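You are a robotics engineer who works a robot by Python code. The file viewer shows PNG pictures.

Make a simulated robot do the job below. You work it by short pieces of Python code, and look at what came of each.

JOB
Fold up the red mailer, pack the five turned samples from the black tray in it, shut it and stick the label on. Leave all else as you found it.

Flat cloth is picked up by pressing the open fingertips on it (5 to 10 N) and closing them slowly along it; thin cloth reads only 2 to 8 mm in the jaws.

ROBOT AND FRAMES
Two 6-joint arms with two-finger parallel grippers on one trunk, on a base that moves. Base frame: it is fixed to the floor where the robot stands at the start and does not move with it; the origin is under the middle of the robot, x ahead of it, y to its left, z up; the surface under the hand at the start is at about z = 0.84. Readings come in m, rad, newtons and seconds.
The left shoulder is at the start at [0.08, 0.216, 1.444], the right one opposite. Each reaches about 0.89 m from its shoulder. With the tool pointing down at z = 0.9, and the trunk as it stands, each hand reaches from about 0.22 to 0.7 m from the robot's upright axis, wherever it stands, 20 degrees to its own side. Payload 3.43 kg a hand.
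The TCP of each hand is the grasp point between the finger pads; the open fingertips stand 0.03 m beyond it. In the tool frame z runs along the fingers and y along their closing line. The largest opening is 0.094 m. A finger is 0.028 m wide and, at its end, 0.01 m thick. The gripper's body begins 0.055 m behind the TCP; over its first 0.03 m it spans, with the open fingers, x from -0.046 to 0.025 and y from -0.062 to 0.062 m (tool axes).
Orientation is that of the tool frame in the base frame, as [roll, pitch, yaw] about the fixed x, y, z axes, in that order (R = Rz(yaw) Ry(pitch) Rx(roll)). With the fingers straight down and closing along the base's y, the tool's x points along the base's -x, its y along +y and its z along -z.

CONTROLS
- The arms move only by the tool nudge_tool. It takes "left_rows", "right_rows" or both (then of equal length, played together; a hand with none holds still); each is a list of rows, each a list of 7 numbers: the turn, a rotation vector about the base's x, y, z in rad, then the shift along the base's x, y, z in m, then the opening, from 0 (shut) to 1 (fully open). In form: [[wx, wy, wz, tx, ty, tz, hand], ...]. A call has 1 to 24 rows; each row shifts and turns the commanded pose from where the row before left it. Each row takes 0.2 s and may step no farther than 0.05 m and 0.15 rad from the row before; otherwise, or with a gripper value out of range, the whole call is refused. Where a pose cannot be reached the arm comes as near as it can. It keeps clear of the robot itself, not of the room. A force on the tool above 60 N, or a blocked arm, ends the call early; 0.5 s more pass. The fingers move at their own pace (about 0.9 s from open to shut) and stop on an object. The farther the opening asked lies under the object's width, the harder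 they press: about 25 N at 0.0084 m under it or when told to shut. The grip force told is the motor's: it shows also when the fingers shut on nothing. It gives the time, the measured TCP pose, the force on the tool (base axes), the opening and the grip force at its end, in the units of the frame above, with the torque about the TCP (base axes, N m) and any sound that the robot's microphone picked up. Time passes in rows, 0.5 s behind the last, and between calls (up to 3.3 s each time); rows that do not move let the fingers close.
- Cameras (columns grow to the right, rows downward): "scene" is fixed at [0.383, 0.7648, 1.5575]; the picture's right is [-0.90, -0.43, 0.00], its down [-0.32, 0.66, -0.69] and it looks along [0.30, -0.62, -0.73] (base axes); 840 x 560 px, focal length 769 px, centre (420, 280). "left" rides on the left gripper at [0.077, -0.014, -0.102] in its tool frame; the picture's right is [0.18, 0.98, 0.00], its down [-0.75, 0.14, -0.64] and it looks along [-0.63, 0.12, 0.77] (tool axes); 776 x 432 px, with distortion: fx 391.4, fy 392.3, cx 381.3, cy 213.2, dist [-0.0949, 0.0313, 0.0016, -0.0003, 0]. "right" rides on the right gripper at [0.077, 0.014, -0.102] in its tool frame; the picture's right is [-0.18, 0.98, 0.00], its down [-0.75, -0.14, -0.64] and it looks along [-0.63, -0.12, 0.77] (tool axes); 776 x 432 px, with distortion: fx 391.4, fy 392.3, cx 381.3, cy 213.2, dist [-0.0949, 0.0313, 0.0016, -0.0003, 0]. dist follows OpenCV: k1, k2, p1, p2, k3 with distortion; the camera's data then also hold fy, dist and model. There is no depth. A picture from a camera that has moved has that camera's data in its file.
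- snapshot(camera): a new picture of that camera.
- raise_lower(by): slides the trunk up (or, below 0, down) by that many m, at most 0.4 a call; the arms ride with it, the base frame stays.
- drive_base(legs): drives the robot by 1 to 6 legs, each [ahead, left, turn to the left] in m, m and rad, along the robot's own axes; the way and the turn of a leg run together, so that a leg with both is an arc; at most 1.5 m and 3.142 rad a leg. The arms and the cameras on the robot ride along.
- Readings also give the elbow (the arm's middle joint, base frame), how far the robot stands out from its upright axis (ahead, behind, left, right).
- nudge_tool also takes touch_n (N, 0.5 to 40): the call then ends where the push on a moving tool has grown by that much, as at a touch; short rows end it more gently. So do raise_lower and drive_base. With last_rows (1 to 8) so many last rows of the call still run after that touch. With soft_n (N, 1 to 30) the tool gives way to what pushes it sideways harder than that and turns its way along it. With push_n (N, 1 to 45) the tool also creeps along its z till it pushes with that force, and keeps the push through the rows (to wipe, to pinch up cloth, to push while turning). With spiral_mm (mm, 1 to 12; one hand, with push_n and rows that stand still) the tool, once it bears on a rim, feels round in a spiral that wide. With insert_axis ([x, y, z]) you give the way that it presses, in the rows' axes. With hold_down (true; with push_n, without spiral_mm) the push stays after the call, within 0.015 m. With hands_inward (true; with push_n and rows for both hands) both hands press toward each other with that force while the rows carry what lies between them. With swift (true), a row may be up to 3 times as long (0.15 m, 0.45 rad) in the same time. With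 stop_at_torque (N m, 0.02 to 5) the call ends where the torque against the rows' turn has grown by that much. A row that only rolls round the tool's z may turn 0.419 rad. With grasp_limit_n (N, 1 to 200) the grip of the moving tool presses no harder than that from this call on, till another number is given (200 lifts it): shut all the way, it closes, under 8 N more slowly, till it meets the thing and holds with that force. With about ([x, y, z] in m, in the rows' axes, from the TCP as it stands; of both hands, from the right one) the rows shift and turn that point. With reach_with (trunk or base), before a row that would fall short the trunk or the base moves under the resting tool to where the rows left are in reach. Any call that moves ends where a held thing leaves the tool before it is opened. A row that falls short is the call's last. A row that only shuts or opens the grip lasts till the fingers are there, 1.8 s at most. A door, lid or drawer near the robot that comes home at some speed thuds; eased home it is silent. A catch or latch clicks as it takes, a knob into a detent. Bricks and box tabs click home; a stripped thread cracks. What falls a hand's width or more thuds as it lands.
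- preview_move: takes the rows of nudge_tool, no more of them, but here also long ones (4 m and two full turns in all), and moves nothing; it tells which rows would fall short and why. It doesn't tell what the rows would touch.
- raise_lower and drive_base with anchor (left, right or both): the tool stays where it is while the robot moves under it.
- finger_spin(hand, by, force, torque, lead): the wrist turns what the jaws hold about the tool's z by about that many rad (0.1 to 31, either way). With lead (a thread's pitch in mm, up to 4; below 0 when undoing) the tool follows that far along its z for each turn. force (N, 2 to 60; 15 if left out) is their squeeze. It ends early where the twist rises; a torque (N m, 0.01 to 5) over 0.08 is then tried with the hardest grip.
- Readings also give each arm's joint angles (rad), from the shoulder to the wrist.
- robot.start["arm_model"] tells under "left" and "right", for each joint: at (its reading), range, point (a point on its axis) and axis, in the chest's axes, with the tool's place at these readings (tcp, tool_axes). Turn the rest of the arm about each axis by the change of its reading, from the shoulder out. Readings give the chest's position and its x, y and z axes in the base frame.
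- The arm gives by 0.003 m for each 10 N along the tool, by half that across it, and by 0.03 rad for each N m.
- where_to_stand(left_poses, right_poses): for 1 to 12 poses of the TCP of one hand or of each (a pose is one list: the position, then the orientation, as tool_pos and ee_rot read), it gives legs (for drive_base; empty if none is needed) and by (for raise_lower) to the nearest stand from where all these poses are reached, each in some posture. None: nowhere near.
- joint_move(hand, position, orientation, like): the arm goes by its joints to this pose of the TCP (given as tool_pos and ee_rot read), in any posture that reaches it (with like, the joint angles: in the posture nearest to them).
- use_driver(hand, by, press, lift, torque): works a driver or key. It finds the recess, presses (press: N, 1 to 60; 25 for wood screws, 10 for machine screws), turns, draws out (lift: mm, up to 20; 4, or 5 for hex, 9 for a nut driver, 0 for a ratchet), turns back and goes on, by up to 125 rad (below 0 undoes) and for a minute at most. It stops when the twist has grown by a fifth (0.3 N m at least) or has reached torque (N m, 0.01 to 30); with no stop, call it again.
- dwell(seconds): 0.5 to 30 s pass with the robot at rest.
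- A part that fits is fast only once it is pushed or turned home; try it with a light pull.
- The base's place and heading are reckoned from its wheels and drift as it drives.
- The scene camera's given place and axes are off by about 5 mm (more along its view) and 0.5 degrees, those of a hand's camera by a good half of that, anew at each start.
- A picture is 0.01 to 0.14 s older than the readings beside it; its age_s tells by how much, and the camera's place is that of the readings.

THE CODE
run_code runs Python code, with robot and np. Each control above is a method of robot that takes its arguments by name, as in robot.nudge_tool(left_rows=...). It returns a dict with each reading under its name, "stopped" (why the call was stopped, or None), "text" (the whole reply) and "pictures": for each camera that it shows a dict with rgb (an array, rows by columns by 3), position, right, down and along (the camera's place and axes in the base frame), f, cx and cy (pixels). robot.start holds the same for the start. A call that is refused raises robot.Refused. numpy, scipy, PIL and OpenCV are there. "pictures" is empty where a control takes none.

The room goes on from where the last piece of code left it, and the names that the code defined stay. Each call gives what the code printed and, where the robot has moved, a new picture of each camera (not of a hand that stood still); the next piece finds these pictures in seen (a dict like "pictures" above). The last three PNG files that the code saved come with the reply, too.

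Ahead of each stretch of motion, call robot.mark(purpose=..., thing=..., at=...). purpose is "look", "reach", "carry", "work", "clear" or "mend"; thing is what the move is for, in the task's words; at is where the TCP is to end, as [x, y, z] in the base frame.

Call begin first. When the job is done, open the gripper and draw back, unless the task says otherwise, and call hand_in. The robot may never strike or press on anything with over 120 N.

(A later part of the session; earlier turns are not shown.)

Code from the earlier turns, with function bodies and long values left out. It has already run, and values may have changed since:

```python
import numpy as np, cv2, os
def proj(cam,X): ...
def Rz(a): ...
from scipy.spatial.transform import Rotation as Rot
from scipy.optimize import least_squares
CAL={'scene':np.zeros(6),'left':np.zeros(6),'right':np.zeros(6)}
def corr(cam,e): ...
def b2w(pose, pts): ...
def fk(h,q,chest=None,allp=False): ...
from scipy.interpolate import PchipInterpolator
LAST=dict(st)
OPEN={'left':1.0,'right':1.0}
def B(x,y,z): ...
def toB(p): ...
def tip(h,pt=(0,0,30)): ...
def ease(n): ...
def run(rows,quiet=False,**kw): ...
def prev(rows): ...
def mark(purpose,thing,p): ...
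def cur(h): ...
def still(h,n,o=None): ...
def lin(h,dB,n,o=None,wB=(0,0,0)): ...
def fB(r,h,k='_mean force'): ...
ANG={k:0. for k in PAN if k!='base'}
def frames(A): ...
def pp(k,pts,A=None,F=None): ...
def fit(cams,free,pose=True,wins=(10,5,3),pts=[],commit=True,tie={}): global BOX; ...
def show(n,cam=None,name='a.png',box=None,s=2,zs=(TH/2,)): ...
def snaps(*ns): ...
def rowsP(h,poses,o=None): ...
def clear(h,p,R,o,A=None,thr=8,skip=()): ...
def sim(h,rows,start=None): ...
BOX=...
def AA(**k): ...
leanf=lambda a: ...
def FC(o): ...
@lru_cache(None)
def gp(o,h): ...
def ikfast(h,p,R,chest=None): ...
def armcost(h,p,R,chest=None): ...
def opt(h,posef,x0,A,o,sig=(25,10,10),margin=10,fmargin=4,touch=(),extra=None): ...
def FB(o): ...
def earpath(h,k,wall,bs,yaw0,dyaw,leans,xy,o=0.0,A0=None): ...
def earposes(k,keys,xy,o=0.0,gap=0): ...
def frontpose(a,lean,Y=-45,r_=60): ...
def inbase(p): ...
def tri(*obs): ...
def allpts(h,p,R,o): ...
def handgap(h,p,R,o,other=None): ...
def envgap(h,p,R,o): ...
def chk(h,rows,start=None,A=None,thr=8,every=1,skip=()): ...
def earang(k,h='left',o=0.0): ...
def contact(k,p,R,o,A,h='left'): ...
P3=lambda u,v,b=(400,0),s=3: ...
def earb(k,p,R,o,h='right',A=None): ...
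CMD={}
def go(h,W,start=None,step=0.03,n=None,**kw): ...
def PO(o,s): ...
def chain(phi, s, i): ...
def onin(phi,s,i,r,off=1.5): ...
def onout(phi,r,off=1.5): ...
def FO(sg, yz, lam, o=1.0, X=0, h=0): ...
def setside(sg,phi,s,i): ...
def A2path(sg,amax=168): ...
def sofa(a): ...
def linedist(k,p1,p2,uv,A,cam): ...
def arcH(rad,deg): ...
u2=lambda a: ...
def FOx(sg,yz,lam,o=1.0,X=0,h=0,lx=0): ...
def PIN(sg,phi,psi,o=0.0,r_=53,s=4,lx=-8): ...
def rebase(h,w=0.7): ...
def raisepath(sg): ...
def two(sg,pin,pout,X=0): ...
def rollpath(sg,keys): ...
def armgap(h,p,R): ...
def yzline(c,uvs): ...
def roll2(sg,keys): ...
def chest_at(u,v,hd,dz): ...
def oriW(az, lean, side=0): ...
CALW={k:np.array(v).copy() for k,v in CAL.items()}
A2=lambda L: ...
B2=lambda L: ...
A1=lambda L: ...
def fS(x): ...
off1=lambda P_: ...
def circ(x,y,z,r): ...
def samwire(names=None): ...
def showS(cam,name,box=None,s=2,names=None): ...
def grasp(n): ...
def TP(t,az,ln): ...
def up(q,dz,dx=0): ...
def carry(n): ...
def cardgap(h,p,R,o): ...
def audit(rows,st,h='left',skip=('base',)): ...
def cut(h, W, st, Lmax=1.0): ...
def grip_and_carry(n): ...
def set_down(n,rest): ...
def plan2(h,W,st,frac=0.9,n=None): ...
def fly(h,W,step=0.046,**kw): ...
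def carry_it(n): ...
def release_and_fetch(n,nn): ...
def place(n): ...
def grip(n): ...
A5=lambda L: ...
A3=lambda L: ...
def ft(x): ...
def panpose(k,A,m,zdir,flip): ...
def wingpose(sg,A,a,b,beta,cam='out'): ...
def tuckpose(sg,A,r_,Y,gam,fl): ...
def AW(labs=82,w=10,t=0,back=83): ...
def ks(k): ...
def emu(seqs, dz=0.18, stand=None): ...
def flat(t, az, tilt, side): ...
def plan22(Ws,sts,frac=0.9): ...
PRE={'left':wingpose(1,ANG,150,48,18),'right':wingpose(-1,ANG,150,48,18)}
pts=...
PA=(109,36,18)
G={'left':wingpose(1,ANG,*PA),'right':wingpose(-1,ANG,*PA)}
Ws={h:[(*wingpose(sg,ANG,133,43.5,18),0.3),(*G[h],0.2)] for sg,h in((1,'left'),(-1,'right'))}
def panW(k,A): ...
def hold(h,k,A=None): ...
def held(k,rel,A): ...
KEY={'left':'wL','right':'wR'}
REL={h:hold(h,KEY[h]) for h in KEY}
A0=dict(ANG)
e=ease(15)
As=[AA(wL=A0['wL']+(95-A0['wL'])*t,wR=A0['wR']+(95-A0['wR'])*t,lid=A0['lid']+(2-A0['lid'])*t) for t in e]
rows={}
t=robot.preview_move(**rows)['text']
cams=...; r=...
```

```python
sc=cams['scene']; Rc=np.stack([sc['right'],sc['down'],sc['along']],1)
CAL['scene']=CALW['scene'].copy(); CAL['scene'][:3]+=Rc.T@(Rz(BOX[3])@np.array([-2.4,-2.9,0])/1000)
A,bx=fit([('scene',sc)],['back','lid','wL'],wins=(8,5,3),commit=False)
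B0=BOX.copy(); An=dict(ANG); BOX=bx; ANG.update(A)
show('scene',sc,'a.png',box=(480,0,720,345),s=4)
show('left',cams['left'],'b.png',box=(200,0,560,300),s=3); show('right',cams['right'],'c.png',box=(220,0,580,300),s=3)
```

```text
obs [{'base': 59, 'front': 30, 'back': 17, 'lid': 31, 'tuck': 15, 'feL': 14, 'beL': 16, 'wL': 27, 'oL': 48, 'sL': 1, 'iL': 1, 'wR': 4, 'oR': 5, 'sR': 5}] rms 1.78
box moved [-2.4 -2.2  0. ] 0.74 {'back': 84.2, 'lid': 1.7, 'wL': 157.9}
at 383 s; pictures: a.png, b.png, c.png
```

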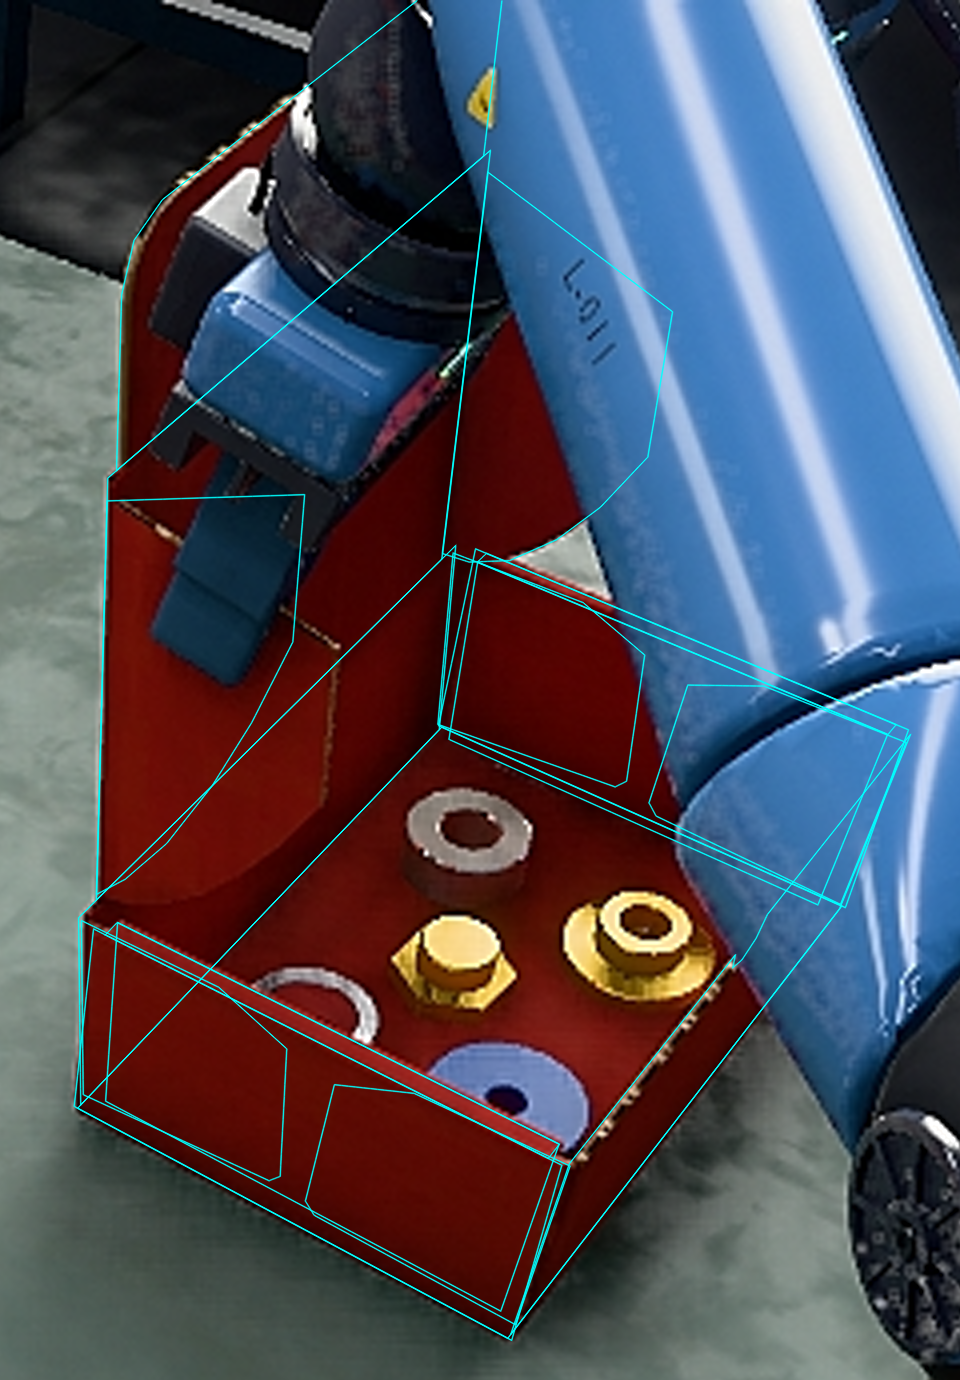

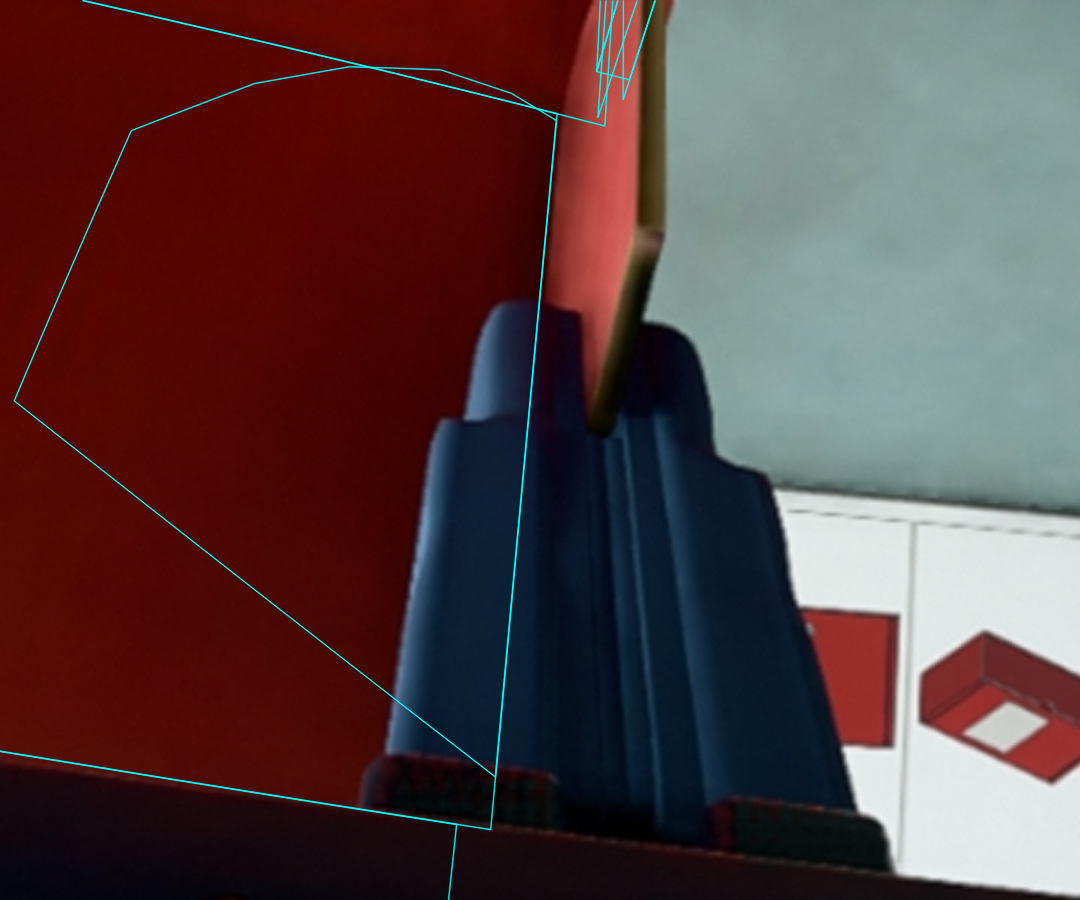

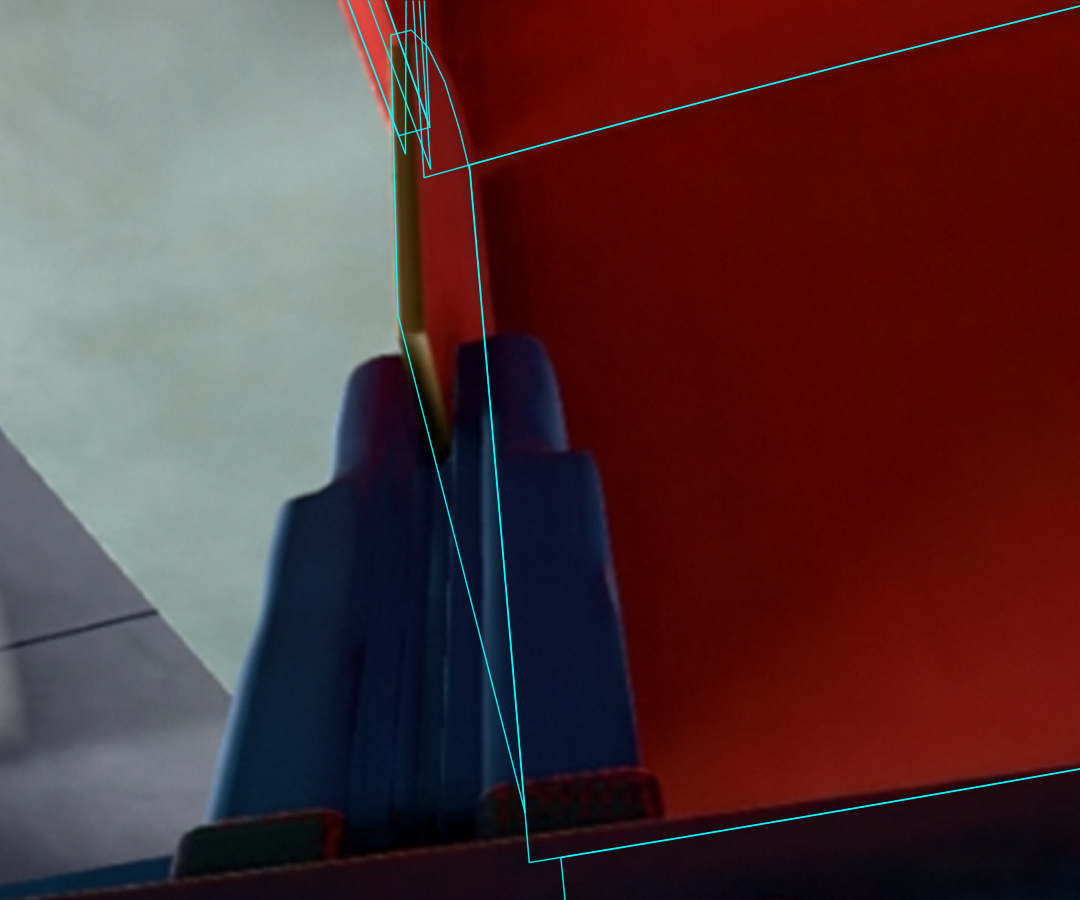

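```python
ANG.update(wL=93,wR=93)
pts=[(1,'wL',(273,174.8,1.5),np.array([415.5,77.2])),(2,'wR',(273,-174.8,1.5),np.array([357.5,111.])),(0,'wL',(273,174.8,1.5),np.array([480+340/4-.5,648/4-.5]))]
keep=dict(ANG)
A,bx=fit([('scene',sc),('left',cams['left']),('right',cams['right'])],['lid','wL','wR'],wins=(0,2,2),pts=pts,commit=False)
A,bx=fit([('scene',sc),('left',cams['left']),('right',cams['right'])],['lid','wL','wR'],wins=(2,2),pts=pts,commit=True)
show('left',cams['left'],'b.png',box=(300,0,480,200),s=5); show('right',cams['right'],'c.png',box=(300,0,480,200),s=5)
for h in KEY:
    R2=hold(h,KEY[h]); print(h,(R2[0]*1000).round(1),(REL[h][0]*1000).round(1),np.degrees(Rot.from_matrix(R2[1]@REL[h][1].T).as_rotvec()).round(1))
```

```text
obs [{'base': 29, 'lid': 10, 'tuck': 16, 'feL': 4, 'wL': 18, 'oL': 33, 'sL': 1, 'iL': 1, 'wR': 3, 'oR': 6, 'sR': 6}, {'wL': 1}, {'sR': 2}] rms 1.92
box moved [-3.9 -0.5  0. ] 0.85 {'lid': 0.1, 'wL': 92.3, 'wR': 96.0}
obs [{'base': 59, 'front': 29, 'back': 17, 'lid': 30, 'tuck': 15, 'beL': 13, 'wL': 27, 'oL': 48, 'sL': 1, 'iL': 1, 'wR': 5, 'oR': 6, 'sR': 5}, {}, {'oR': 4, 'sR': 3}] rms 1.65
box moved [ 0.1 -0.8  0. ] 0.16 {'lid': 1.7, 'wL': 91.5, 'wR': 96.8}
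left [290.2 146.6  -0.8] [290.3 149.3   0.8] [ 2.4  0.2 -0.1]
right [ 290.6 -152.5    2.1] [ 289.6 -153.6    0.3] [ 1.6  0.  -0.1]
at 383 s; pictures: b.png, c.png
```

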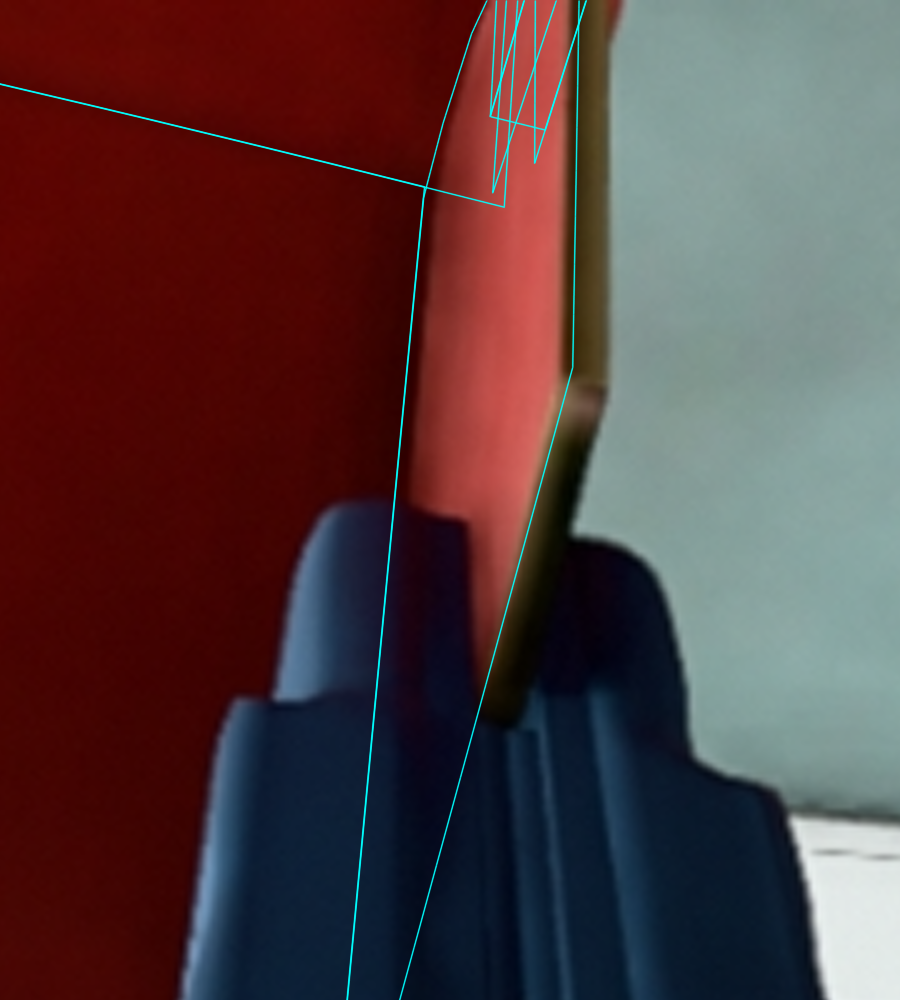

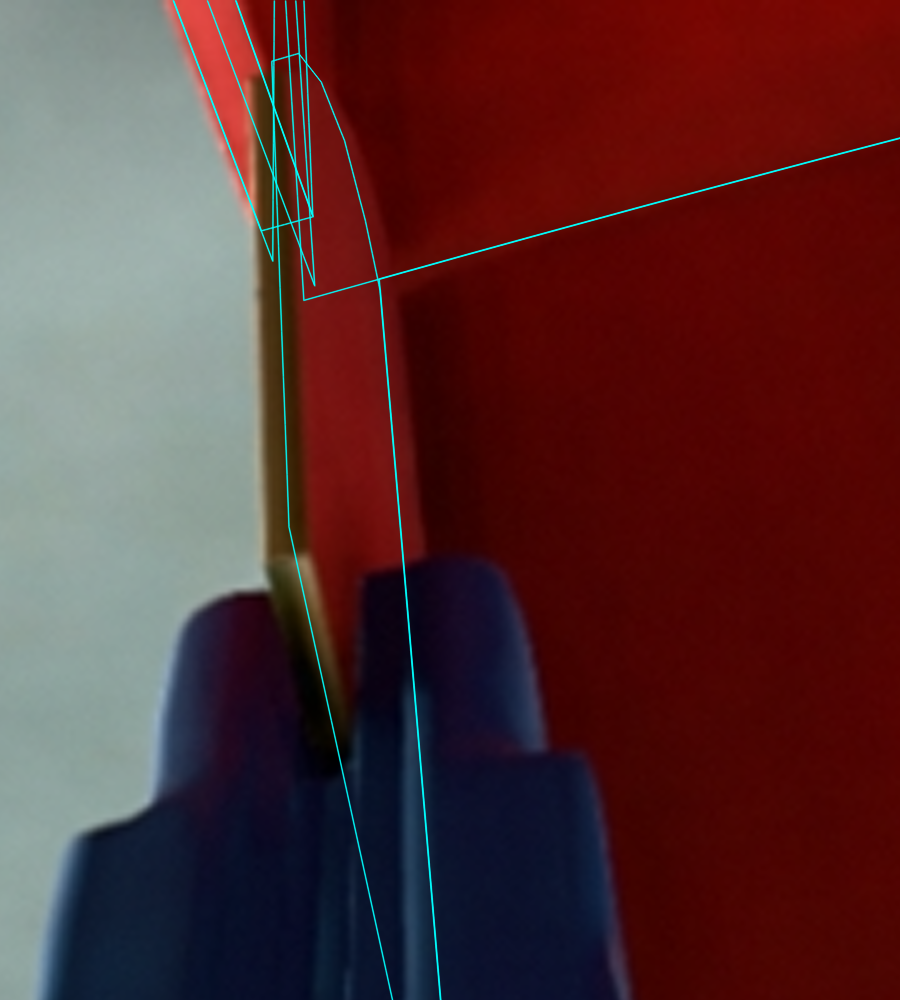

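```python
RELL={h:hold(h,'lid') for h in KEY}; A0=dict(ANG); e=ease(14); END=141-A0['back']
As=[AA(lid=A0['lid']+(END-A0['lid'])*t) for t in e]; rows={}
for sg,h in((1,'left'),(-1,'right')):
    rows.update(rowsP(h,[held('lid',(RELL[h][0]-np.array([0,sg*0.0012*min(1,3*t),0]),RELL[h][1]),A) for A,t in zip(As,e)],o=0.0))
    print(h,[clear(h,*held('lid',RELL[h],A),0.03,A,thr=10,skip=(KEY[h],)) for A in As[::4]+As[-1:]],ks(ikfast(h,*held('lid',RELL[h],As[-1]))))
t=robot.preview_move(**rows)['text']; print(t)
if t.startswith('every'):
    mark('work','lid of the red mailer',held('lid',RELL['left'],As[-1])[0])
    r=run(rows); ANG.update(As[-1])
    for h in KEY: print(h,(Rz(BOX[3]).T@(cur(h)[0]-held('lid',RELL[h],ANG)[0])*1000).round(1))
    cams=dict(snaps('scene','left','right')); show('scene',cams['scene'],'a.png',box=(460,60,780,345),s=4)
```

```text
left [{'body/tuck': 9.7}, {'body/tuck': 9.7}, {'body/tuck': 9.7}, {'body/tuck': 9.7}, {'body/tuck': 9.7}] D0.57 q5 1.2 q6 1.18 q7 1.7
right [{}, {}, {}, {}, {}] D0.51 q5 1.2 q6 0.41 q7 -1.2
every row is in reach
stopped: None | clock 386.5
left tipB [-16.9 106.2 124.4] zB [ 0.932  0.016 -0.363] yB [-0.038  0.998 -0.054] F_B [-0.9  1.9  6. ] T_B [-0.06  0.55 -0.07] open 0.0019 grip 25.2
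right tipB [ -23.  -101.9  119.6] zB [ 0.934 -0.036 -0.355] yB [0.068 0.995 0.077] F_B [ 0.3 -2.7 -5.8] T_B [-0.16 -0.42 -0.16] open 0.0022 grip 25.0
  > left joints allow a turn about the tool's z of: [4.538, -1.222]
  > right joints allow a turn about the tool's z of: [4.189, -1.745]
left [ 1.1 -2.   2.1]
right [-1.2 -0.3  1.1]
at 386 s; pictures: scene, right, left, a.png
```

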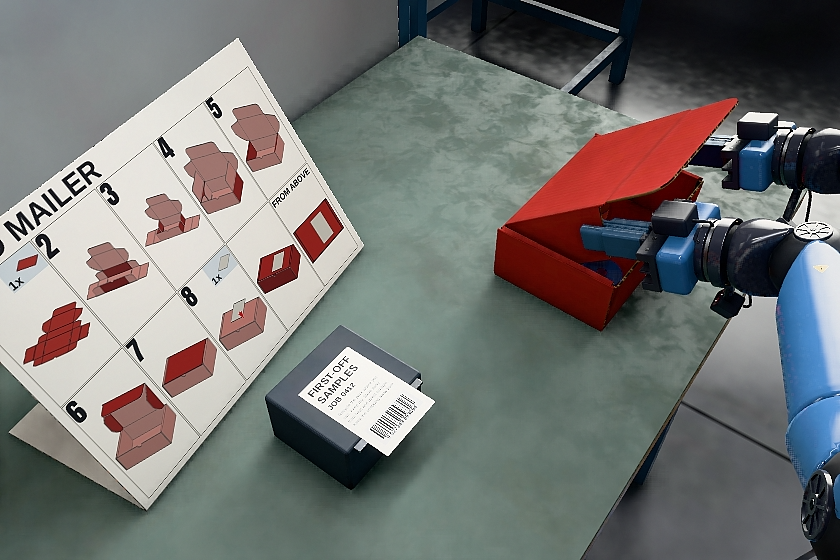

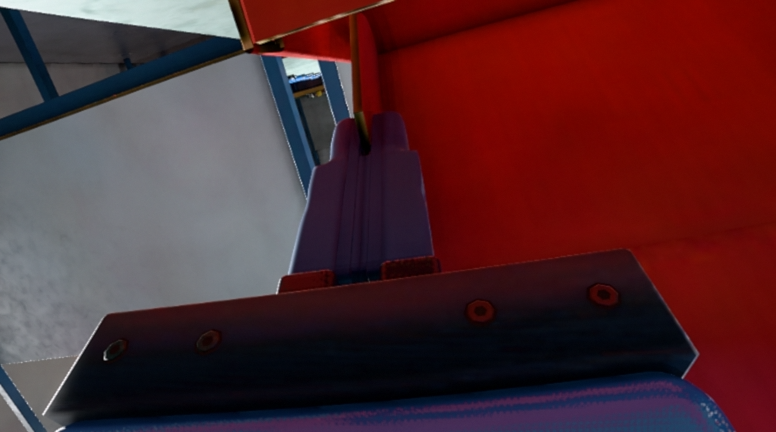

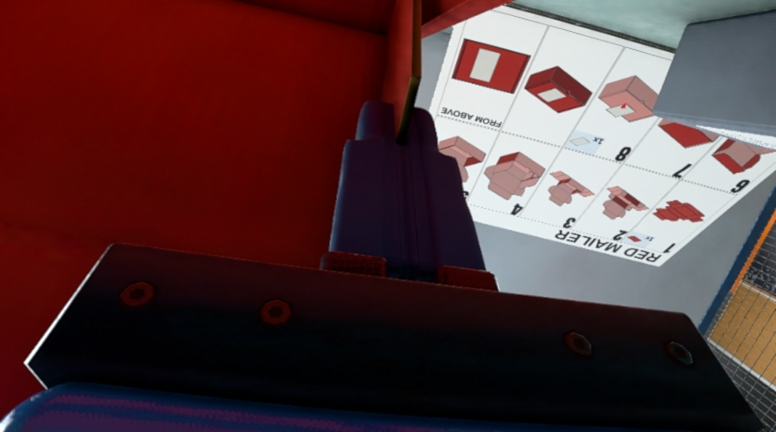

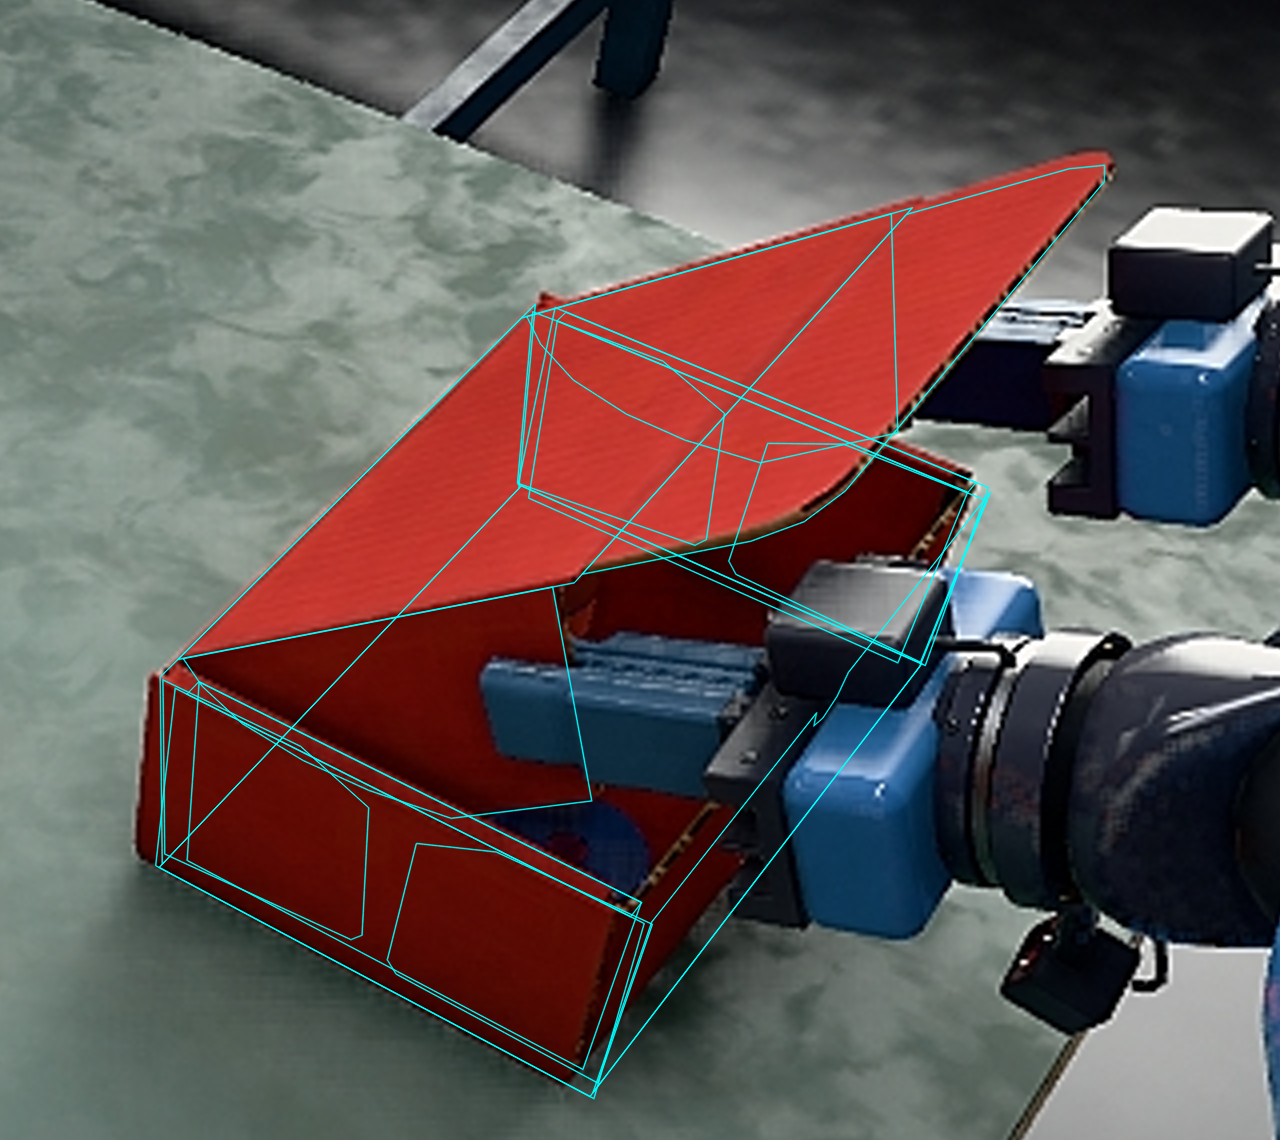

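```python
sc=cams['scene']; BOX[:3]=B(6,0,0); ANG.update(back=89,lid=141-89)
A,bx=fit([('scene',sc)],['back','lid','tuck'],wins=(6,4,2),commit=True)
show('scene',sc,'a.png',box=(460,60,780,345),s=4)
def cage(A,th,rho,r_=44,Y=84,o=None):
    # tool centred on the tuck (folded th) at r_, rolled as for a fold of rho
    p_,R_=tuckpose(1,dict(A,tuck=th),r_,Y,0,-1); t=p_+R_[:,2]*0.03; R2=tuckpose(1,dict(A,tuck=rho),r_,Y,0,-1)[1]
    d=np.radians(rho-th); return t-R2[:,2]*0.03,R2,((28*np.tan(d)+3/np.cos(d))/94 if o is None else o)
def aim(h,tB,az,pitch,q7):
    # tool through tip tB, pointing az/pitch (box frame, deg), rolled to the given q7
    a,b=np.radians([az+np.degrees(BOX[3]),pitch]); z=np.array([np.cos(a)*np.cos(b),np.sin(a)*np.cos(b),np.sin(b)]); y=np.cross(z,[0,0,1.]); y/=np.linalg.norm(y); R_=np.c_[np.cross(y,z),y,z]; p_=B(*tB)-z*0.03
    best=min((abs((ikfast(h,p_,R_@Rz(t))['q7']-q7+np.pi)%(2*np.pi)-np.pi),t) for t in np.radians(np.arange(-180,180,1.)))
    return p_,R_@Rz(best[1])
pc=cage(ANG,0,45,Y=125,o=0.5); print(toB(pc[0]+pc[1][:,2]*.03).round(),ks(ikfast('left',*pc[:2])),ks(ikfast('left',*cur('left'))),LAST['left_joint angles'])
p,R=cur('left'); t0=tip('left'); print(t0)
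W=[(p-R[:,2]*0.012,R,0.15),(p-R[:,2]*0.034+Rz(BOX[3])@[0,0.006,0],R,0.15),(*aim('left',(-62,150,135),-18,-33,1.75),0.3),(*aim('left',(-66,170,145),-42,-42,2.0),0.45),(*aim('left',(-66,160,175),-68,-24,2.4),0.5),pc]
OPEN['left']=0.15; st=(p,R); rowsL=plan2('left',W,st,0.9); audit(rowsL,st,'left',skip=('base','wL')); OPEN['left']=0.0
for p_,R_,o in sim('left',rowsL,st): print(toB(p_+R_[:,2]*.03).round(),ks(ikfast('left',p_,R_)),clear('left',p_,R_,o,thr=12),envgap('left',p_,R_,o)[0])
print(robot.preview_move(**rowsL)['text'])
```

```text
obs [{'base': 44, 'front': 15, 'back': 60, 'lid': 71, 'tuck': 28, 'beL': 26, 'oL': 47, 'feR': 3, 'wR': 25, 'oR': 3, 'sR': 4}] rms 1.91
box moved [1.9 0.3 0. ] -0.41 {'back': 89.8, 'lid': 50.3, 'tuck': 2.7}
[-72. 125. 204.] D0.55 q5 -1.6 q6 1.38 q7 2.9 D0.57 q5 1.2 q6 1.18 q7 1.7 [-1.007, -0.007, 0.0, 1.407, -1.237, -1.182, 1.667]
[-25.6239 105.6948 124.3739]
34 rows; step 0.022 turn 0.134 D 0.421..0.560 q6 1.38 q7 2.86 disp 92 card 232 arm 90 hand 94.0 {'body/tuck': 12.7}
[-40. 106. 130.] D0.56 q5 1.2 q6 1.23 q7 1.7 {'finger+1/wL': 5.1, 'finger-1/wL': 4.8} 228
[-58. 115. 137.] D0.54 q5 1.2 q6 1.26 q7 1.7 {'finger-1/wL': 10.6} 224
[-60. 126. 136.] D0.52 q5 1.1 q6 1.19 q7 1.7 {} 212
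[-61. 136. 136.] D0.50 q5 1.0 q6 1.10 q7 1.7 {} 199
[-62. 144. 135.] D0.48 q5 0.9 q6 1.00 q7 1.7 {} 189
[-62. 149. 135.] D0.47 q5 0.8 q6 0.90 q7 1.7 {} 182
[-62. 154. 135.] D0.46 q5 0.7 q6 0.87 q7 1.8 {} 177
[-63. 158. 136.] D0.45 q5 0.6 q6 0.87 q7 1.8 {} 173
[-64. 161. 136.] D0.44 q5 0.6 q6 0.86 q7 1.8 {} 170
[-64. 164. 137.] D0.44 q5 0.5 q6 0.85 q7 1.9 {} 169
[-65. 167. 138.] D0.43 q5 0.4 q6 0.84 q7 1.9 {} 169
[-65. 169. 139.] D0.43 q5 0.2 q6 0.83 q7 1.9 {} 169
[-66. 170. 141.] D0.42 q5 0.1 q6 0.83 q7 1.9 {} 167
[-66. 171. 143.] D0.42 q5 0.0 q6 0.82 q7 2.0 {} 166
[-66. 170. 144.] D0.42 q5 -0.1 q6 0.82 q7 2.0 {} 165
[-66. 169. 146.] D0.42 q5 -0.2 q6 0.84 q7 2.0 {} 162
[-66. 168. 148.] D0.42 q5 -0.3 q6 0.86 q7 2.0 {} 158
[-67. 167. 151.] D0.42 q5 -0.4 q6 0.89 q7 2.1 {} 154
[-67. 166. 153.] D0.42 q5 -0.5 q6 0.92 q7 2.1 {} 152
[-67. 165. 156.] D0.43 q5 -0.6 q6 0.94 q7 2.1 {} 150
[-67. 164. 159.] D0.43 q5 -0.7 q6 0.96 q7 2.2 {} 149
[-66. 163. 163.] D0.44 q5 -0.8 q6 0.98 q7 2.2 {} 144
[-66. 162. 166.] D0.44 q5 -0.9 q6 0.99 q7 2.3 {} 140
[-66. 161. 170.] D0.45 q5 -0.9 q6 0.99 q7 2.3 {} 137
[-66. 160. 173.] D0.45 q5 -1.0 q6 0.99 q7 2.4 {} 135
[-67. 159. 176.] D0.46 q5 -1.1 q6 1.04 q7 2.4 {} 134
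[-68. 157. 180.] D0.47 q5 -1.2 q6 1.12 q7 2.5 {} 132
[-69. 153. 183.] D0.48 q5 -1.2 q6 1.19 q7 2.6 {} 130
[-70. 148. 187.] D0.49 q5 -1.3 q6 1.25 q7 2.6 {} 127
[-71. 143. 191.] D0.51 q5 -1.4 q6 1.29 q7 2.7 {} 123
[-71. 137. 195.] D0.52 q5 -1.4 q6 1.33 q7 2.7 {} 120
[-71. 131. 199.] D0.54 q5 -1.5 q6 1.36 q7 2.8 {} 107
[-72. 127. 202.] D0.55 q5 -1.6 q6 1.38 q7 2.8 {} 97
[-72. 125. 204.] D0.55 q5 -1.6 q6 1.38 q7 2.9 {} 92
Traceback (most recent call last):
  File "code199", line 18, in <module>
    print(robot.preview_move(**rowsL)['text'])
          ~~~~~~~~~~~~~~~~~~^^^^^^^^^
Refused: the rows must be a list of 1 to 24 entries
at 386 s; pictures: a.png
```

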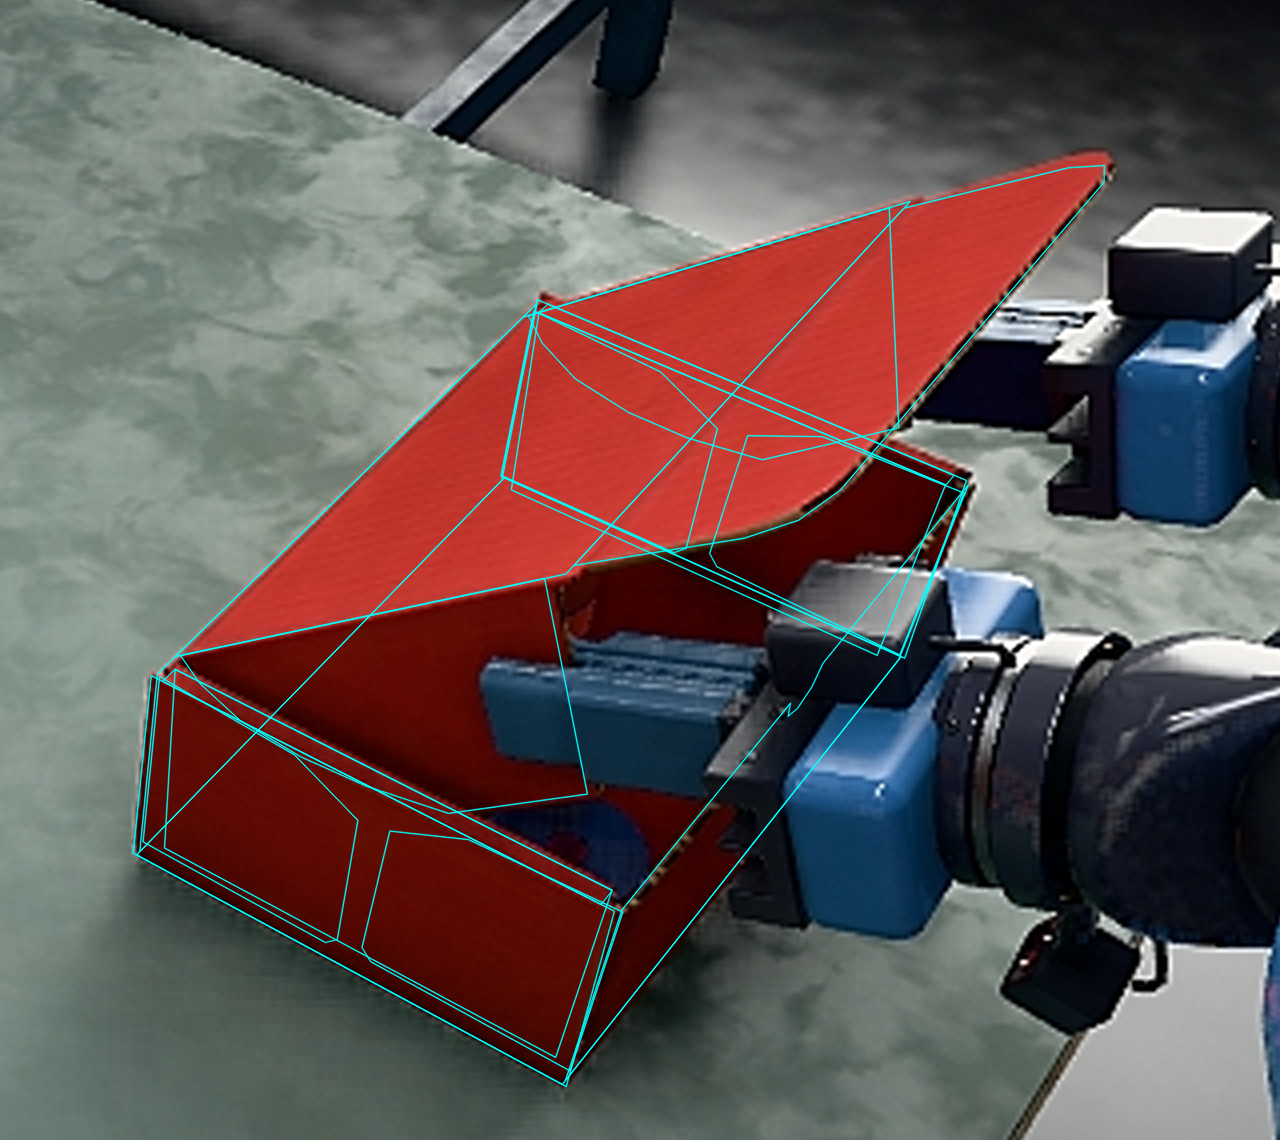

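```python
FREE=[0,1,3,4,5,6]
def ikq(h,p,R,q0):
    def mk(x): q=np.zeros(7); q[FREE]=x; return q
    def f(x):
        p2,R2=fk(h,mk(x)); return np.r_[(p2-p)*10,Rot.from_matrix(R2@R.T).as_rotvec()]
    s=least_squares(f,np.array(q0,float)[FREE]); return mk(s.x),float(np.abs(s.fun).max())
def tipq(h,tW,wr,q0):
    def mk(x): return np.array([x[0],x[1],0,x[2],*wr])
    def f(x):
        p2,R2=fk(h,mk(x)); return p2+R2[:,2]*0.03-tW
    s=least_squares(f,np.array(q0)[[0,1,3]]); return mk(s.x)
p,R=cur('left'); qn=np.array(LAST['left_joint angles'])
pa=(p-R[:,2]*0.034+Rz(BOX[3])@[0,0.006,0],R); qa,e_=ikq('left',*pa,qn); print(qa.round(2),e_)
pt=tuckpose(1,ANG,44,122,0,-1); qt,e_=ikq('left',*pt,[-0.3,0.3,0,1.4,-1.55,1.35,0.5]); print(qt.round(2),e_)
ta=pa[0]+pa[1][:,2]*.03; tt=pt[0]+pt[1][:,2]*.03; print(toB(ta).round(),toB(tt).round())
tp=PchipInterpolator([0,0.25,0.55,0.85,1],np.array([ta,B(-68,148,143),B(-74,165,170),B(-73,148,198),tt]))
def swing(h,tp,qa,qt,n):
    out=[]; q=qa
    for t in ease(n)[1:]:
        q=tipq(h,tp(t),qa[4:]+(qt[4:]-qa[4:])*t,q); out.append((*fk(h,q),q))
    return out
SW=swing('left',tp,qa,qt,18)
for p_,R_,q in SW: print(toB(p_+R_[:,2]*.03).round(),q.round(2),clear('left',p_,R_,0.3,thr=15),envgap('left',p_,R_,0.3)[0])
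P_=[(p,R,0.15),(p-R[:,2]*0.012,R,0.15),(p-R[:,2]*0.026,R,0.15),(*pa,0.15)]+[(a,b,0.15+0.17*min(1,i/8)) for i,(a,b,q) in enumerate(SW)]
rowsL=rowsP('left',P_); print(len(rowsL['left_rows']),max(np.linalg.norm(w[:3]) for w in rowsL['left_rows']))
ex=rowsP('left',[P_[-1][:2],tuckpose(1,ANG,44,84,0,-1),tuckpose(1,AA(tuck=50),44,84,0,-1),tuckpose(1,AA(tuck=97,lid=66),44,84,0,-1)],o=0.3)
print(robot.preview_move(left_rows=rowsL['left_rows']+ex['left_rows'])['text'])
```

```text
[-1.09 -0.06  0.    1.5  -1.22 -1.28  1.65] 1.4323769947921505e-09
[-0.01 -0.11  0.    1.48 -1.53  1.37  0.45] 3.3306690738754696e-15
[-57. 111. 137.] [-73. 122. 202.]
[-58. 115. 137.] [-1.08 -0.1   0.    1.54 -1.23 -1.22  1.63] {'finger-1/wL': 12.1} 216
[-61. 123. 137.] [-1.06 -0.18  0.    1.61 -1.24 -1.1   1.57] {} 208
[-64. 134. 139.] [-1.01 -0.27  0.    1.68 -1.26 -0.93  1.5 ] {} 198
[-66. 142. 141.] [-0.94 -0.34  0.    1.73 -1.28 -0.77  1.42] {} 184
[-68. 148. 143.] [-0.87 -0.39  0.    1.77 -1.3  -0.6   1.35] {} 173
[-70. 153. 147.] [-0.78 -0.43  0.    1.79 -1.32 -0.44  1.28] {} 165
[-71. 158. 152.] [-0.69 -0.46  0.    1.81 -1.34 -0.28  1.2 ] {} 160
[-72. 162. 159.] [-0.59 -0.48  0.    1.83 -1.36 -0.11  1.13] {} 156
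[-73. 164. 165.] [-0.49 -0.49  0.    1.83 -1.38  0.05  1.05] {} 153
[-74. 165. 171.] [-0.39 -0.49  0.    1.83 -1.4   0.21  0.98] {} 138
[-74. 164. 178.] [-0.3  -0.48  0.    1.82 -1.41  0.38  0.91] {} 124
[-74. 161. 184.] [-0.22 -0.46  0.    1.8  -1.43  0.54  0.83] {} 109
[-74. 157. 191.] [-0.14 -0.43  0.    1.78 -1.45  0.7   0.76] {} 96
[-73. 152. 196.] [-0.08 -0.38  0.    1.74 -1.47  0.87  0.68] {} 84
[-73. 146. 199.] [-0.03 -0.31  0.    1.68 -1.49  1.03  0.61] {} 72
[-73. 136. 201.] [-0.01 -0.23  0.    1.61 -1.51  1.19  0.53] {} 61
[-73. 127. 202.] [-0.01 -0.15  0.    1.53 -1.53  1.32  0.48] {} 62
[-73. 122. 202.] [-0.01 -0.11  0.    1.48 -1.53  1.37  0.45] {} 69
21 0.16865505389383734
left hand would fall short: row 2, 3, 4, 5, 13, 14, 15, 16, 17, 18, 19, 20, 21, 22, 23, 24 (row 2: the arm would meet the robot's body; short by 0.011 m and 0.0 rad; another posture of the arm reaches the last pose; with reach_with the robot looks for a place from which the rows are in reach)
at 386 s; pictures: scene
```

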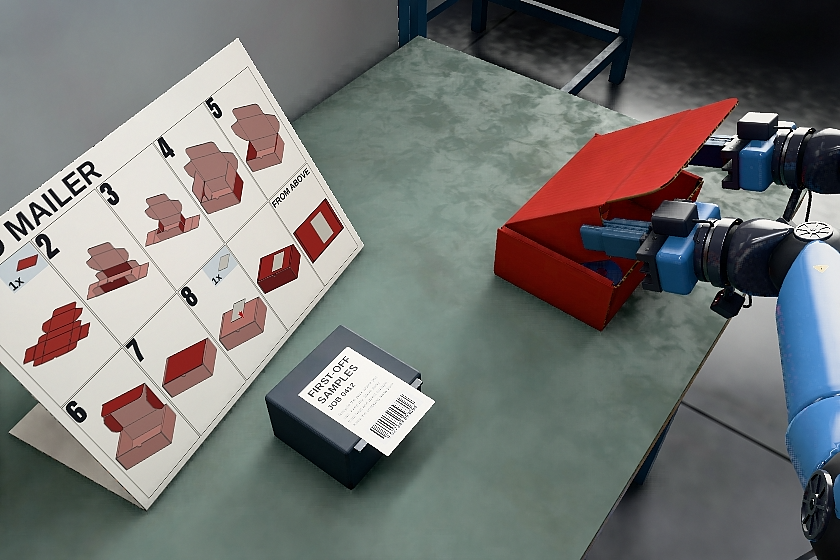

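```python
GAM=-13; TR=49
def tk(A,Y=84):   # pinch pose on the tuck, moved along the tool axis so that the tip is at Y
    return tuckpose(1,A,TR+(Y-84)*np.tan(np.radians(GAM)),Y,GAM,1)
for l,t in [(140,2),(140,50),(142,97),(155.5,97)]:
    A=AW(l,91,t,back=84); q=tk(A); print(l,t,toB(q[0]+q[1][:,2]*.03).round(),ks(ikfast('left',*q)),clear('left',*q,0.03,A,thr=24,skip=('tuck','base','feL','beL','lid')),envgap('left',*q,0.03)[0],armgap('left',*q))
p,R=cur('left'); t0=p+R[:,2]*.03
def yawed(back,dy,yaw): R_=Rz(np.radians(yaw))@R; t=t0-R[:,2]*back+Rz(BOX[3])@[0,dy,0]; return t-R_[:,2]*.03,R_
pa=yawed(0.033,0.004,-15); qa,e_=ikq('left',*pa,qn); print(qa.round(2))
pt=tk(ANG,122); qt,e_=ikq('left',*pt,[-0.1,0,0,1.4,1.55,-1.35,0.5]); print(qt.round(2),e_)
ta=pa[0]+pa[1][:,2]*.03; tt=pt[0]+pt[1][:,2]*.03
tp=PchipInterpolator([0,0.2,0.5,0.8,1],np.array([ta,B(-55,160,140),B(-50,190,155),B(-62,160,185),tt]))
def swing(h,tp,qa,qt,n,dip=0):
    out=[]; q=qa
    for t in np.linspace(0,1,n+1)[1:]:
        wr=qa[4:]+(qt[4:]-qa[4:])*t; wr[1]+=dip*np.sin(np.pi*t); q=tipq(h,tp(t),wr,q); out.append((*fk(h,q),q))
    return out
SW=swing('left',tp,qa,qt,20,dip=0.55)
W=[(*yawed(0.012,0,-6),0.26),(*pa,0.26)]+[(a,b,0.28) for a,b,q in SW]
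OPEN['left']=0.26; st=(p,R); rowsL=plan2('left',W,st,0.95); audit(rowsL,st,'left',skip=('base','wL')); OPEN['left']=0.0
for p_,R_,o in sim('left',rowsL,st): print(toB(p_+R_[:,2]*.03).round(),ks(ikfast('left',p_,R_)),clear('left',p_,R_,o,thr=20),envgap('left',p_,R_,o)[0])
prev(rowsL)
```

```text
140 2 [-68.  84. 205.] D0.61 q5 -1.7 q6 1.50 q7 0.3 {} 54 52
140 50 [-78.  84. 167.] D0.61 q5 -1.6 q6 1.49 q7 -0.5 {'finger+1/wL': 22.0} 57 54
142 97 [-58.  84. 129.] D0.60 q5 -1.4 q6 1.34 q7 -1.3 {'finger+1/wL': 0.6, 'finger-1/wL': 13.0} 57 54
155.5 97 [-66.  84.  94.] D0.62 q5 -1.5 q6 1.26 q7 -1.6 {'finger+1/front': 9.3, 'finger+1/wL': 0.6, 'finger+1/oL': 2.8, 'finger+1/sL': 1.2, 'finger+1/iL': 1.9, 'finger-1/front': 3.4, 'finger-1/wL': 13.0, 'finger-1/oL': 7.4, 'finger-1/sL': 5.6, 'finger-1/iL': 5.6} 38 34
[-1.01 -0.19  0.    1.63 -1.21 -0.95  1.53]
[-0.01  0.06  0.    1.19  1.7  -1.6   0.32] 1.9761969838327786e-12
21 rows; step 0.020 turn 0.142 D 0.420..0.606 q6 1.61 q7 1.64 disp 45 card 232 arm 42 hand 99.7 {'body/tuck': 10.5}
[-31. 105. 126.] D0.56 q5 1.2 q6 1.14 q7 1.6 {'finger+1/wL': 10.1, 'finger-1/lid': 17.5, 'finger-1/wL': 10.1, 'body/tuck': 10.5} 221
[-44. 106. 131.] D0.54 q5 1.2 q6 1.05 q7 1.6 {'finger+1/wL': 10.6, 'finger-1/wL': 10.1, 'body/tuck': 17.2} 218
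[-57. 113. 137.] D0.51 q5 1.2 q6 0.94 q7 1.5 {'finger+1/wL': 19.4, 'finger-1/wL': 12.6} 211
[-56. 132. 137.] D0.49 q5 1.0 q6 0.87 q7 1.4 {'finger-1/wL': 13.4} 197
[-56. 149. 139.] D0.47 q5 0.8 q6 0.81 q7 1.4 {} 184
[-55. 161. 140.] D0.45 q5 0.6 q6 0.76 q7 1.3 {} 171
[-54. 171. 143.] D0.44 q5 0.4 q6 0.71 q7 1.2 {} 160
[-52. 180. 146.] D0.43 q5 0.2 q6 0.69 q7 1.1 {} 151
[-51. 187. 150.] D0.42 q5 -0.0 q6 0.69 q7 1.0 {} 145
[-50. 190. 154.] D0.42 q5 -0.2 q6 0.72 q7 0.9 {} 141
[-51. 188. 160.] D0.42 q5 -0.4 q6 0.78 q7 0.8 {} 140
[-53. 182. 167.] D0.42 q5 -0.6 q6 0.86 q7 0.8 {} 141
[-57. 175. 174.] D0.43 q5 -0.8 q6 0.95 q7 0.7 {} 142
[-60. 167. 180.] D0.44 q5 -1.0 q6 1.06 q7 0.6 {} 143
[-62. 160. 185.] D0.46 q5 -1.1 q6 1.16 q7 0.6 {} 140
[-64. 153. 189.] D0.49 q5 -1.3 q6 1.26 q7 0.5 {} 131
[-66. 145. 192.] D0.52 q5 -1.4 q6 1.35 q7 0.4 {} 121
[-67. 138. 195.] D0.54 q5 -1.5 q6 1.43 q7 0.4 {} 101
[-68. 130. 197.] D0.57 q5 -1.6 q6 1.52 q7 0.4 {} 74
[-69. 125. 199.] D0.60 q5 -1.7 q6 1.58 q7 0.3 {} 54
[-70. 122. 200.] D0.61 q5 -1.7 q6 1.61 q7 0.3 {'finger+1/tuck': 19.7, 'finger-1/tuck': 19.7} 45
preview: every row is in reach
at 386 s; pictures: scene
```

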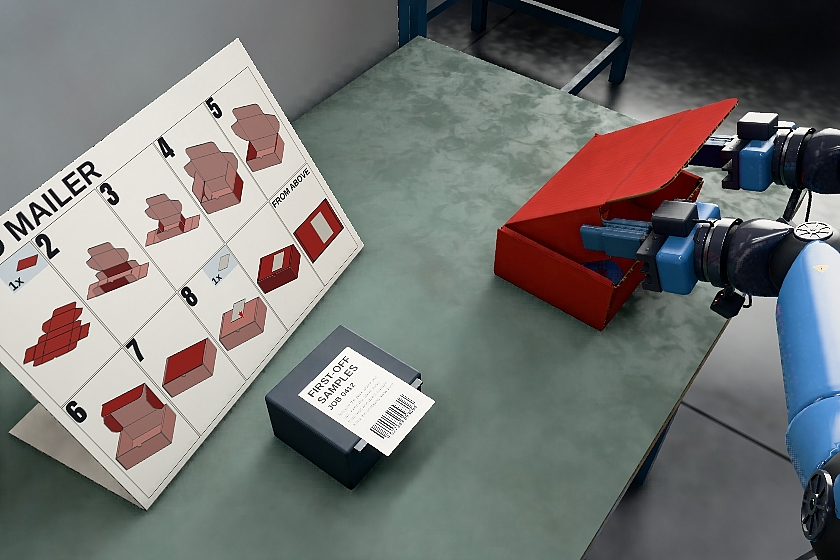

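```python
mark('clear','left lid wing',pa[0])
r=run({**still('left',2,0.26),**lin('right',(0,-0.8,-2.2),2,o=0.0)})
print(fB(r,'right'))
p,R=cur('left'); print((Rz(BOX[3]).T@(p-st[0])*1000).round(1))
if np.linalg.norm(r['right_force'])<8:
    st2=(p,R); rowsL=plan2('left',W,st2,0.95); print(len(rowsL['left_rows']))
    mark('reach','tuck flap of the red mailer',pt[0])
    r=run(rowsL); CMD['left']=W[-1][:2]
    cams=dict(snaps('scene','left','right')); show('scene',cams['scene'],'a.png',box=(460,60,780,345),s=4); show('left',cams['left'],'b.png',s=2)
```

```text
stopped: None | clock 388.6
left tipB [-25.7 107.9 125.1] zB [ 0.934  0.031 -0.356] yB [-0.052  0.997 -0.05 ] F_B [1.  0.3 0. ] T_B [-0.01 -0.    0.03] open 0.024 grip 0.1
right tipB [ -30.2 -103.1  117.6] zB [ 0.935 -0.023 -0.354] yB [0.054 0.996 0.077] F_B [1.2 1.  1.8] T_B [-0.14 -0.11 -0.02] open 0.0022 grip 25.1
  > left joints allow a turn about the tool's z of: [4.538, -1.222]
  > right joints allow a turn about the tool's z of: [4.189, -1.745]
[1.23 0.97 1.8 ]
[-0.1  1.9  0.5]
22
stopped: None | clock 393.4
left tipB [-68.1 120.7 197.8] zB [-0.178 -0.974  0.138] yB [-0.604 -0.003 -0.797] F_B [ 0.3 -0.4  0.9] T_B [ 0.01 -0.04  0.01] open 0.0258 grip 0.1
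right tipB [ -30.2 -103.4  117.6] zB [ 0.935 -0.025 -0.353] yB [0.055 0.996 0.076] F_B [0.7 0.1 2.6] T_B [-0.15 -0.11 -0.07] open 0.0022 grip 24.6
  > left joints allow a turn about the tool's z of: [3.316, -2.618]
at 393 s; pictures: scene, left, a.png, b.png
```

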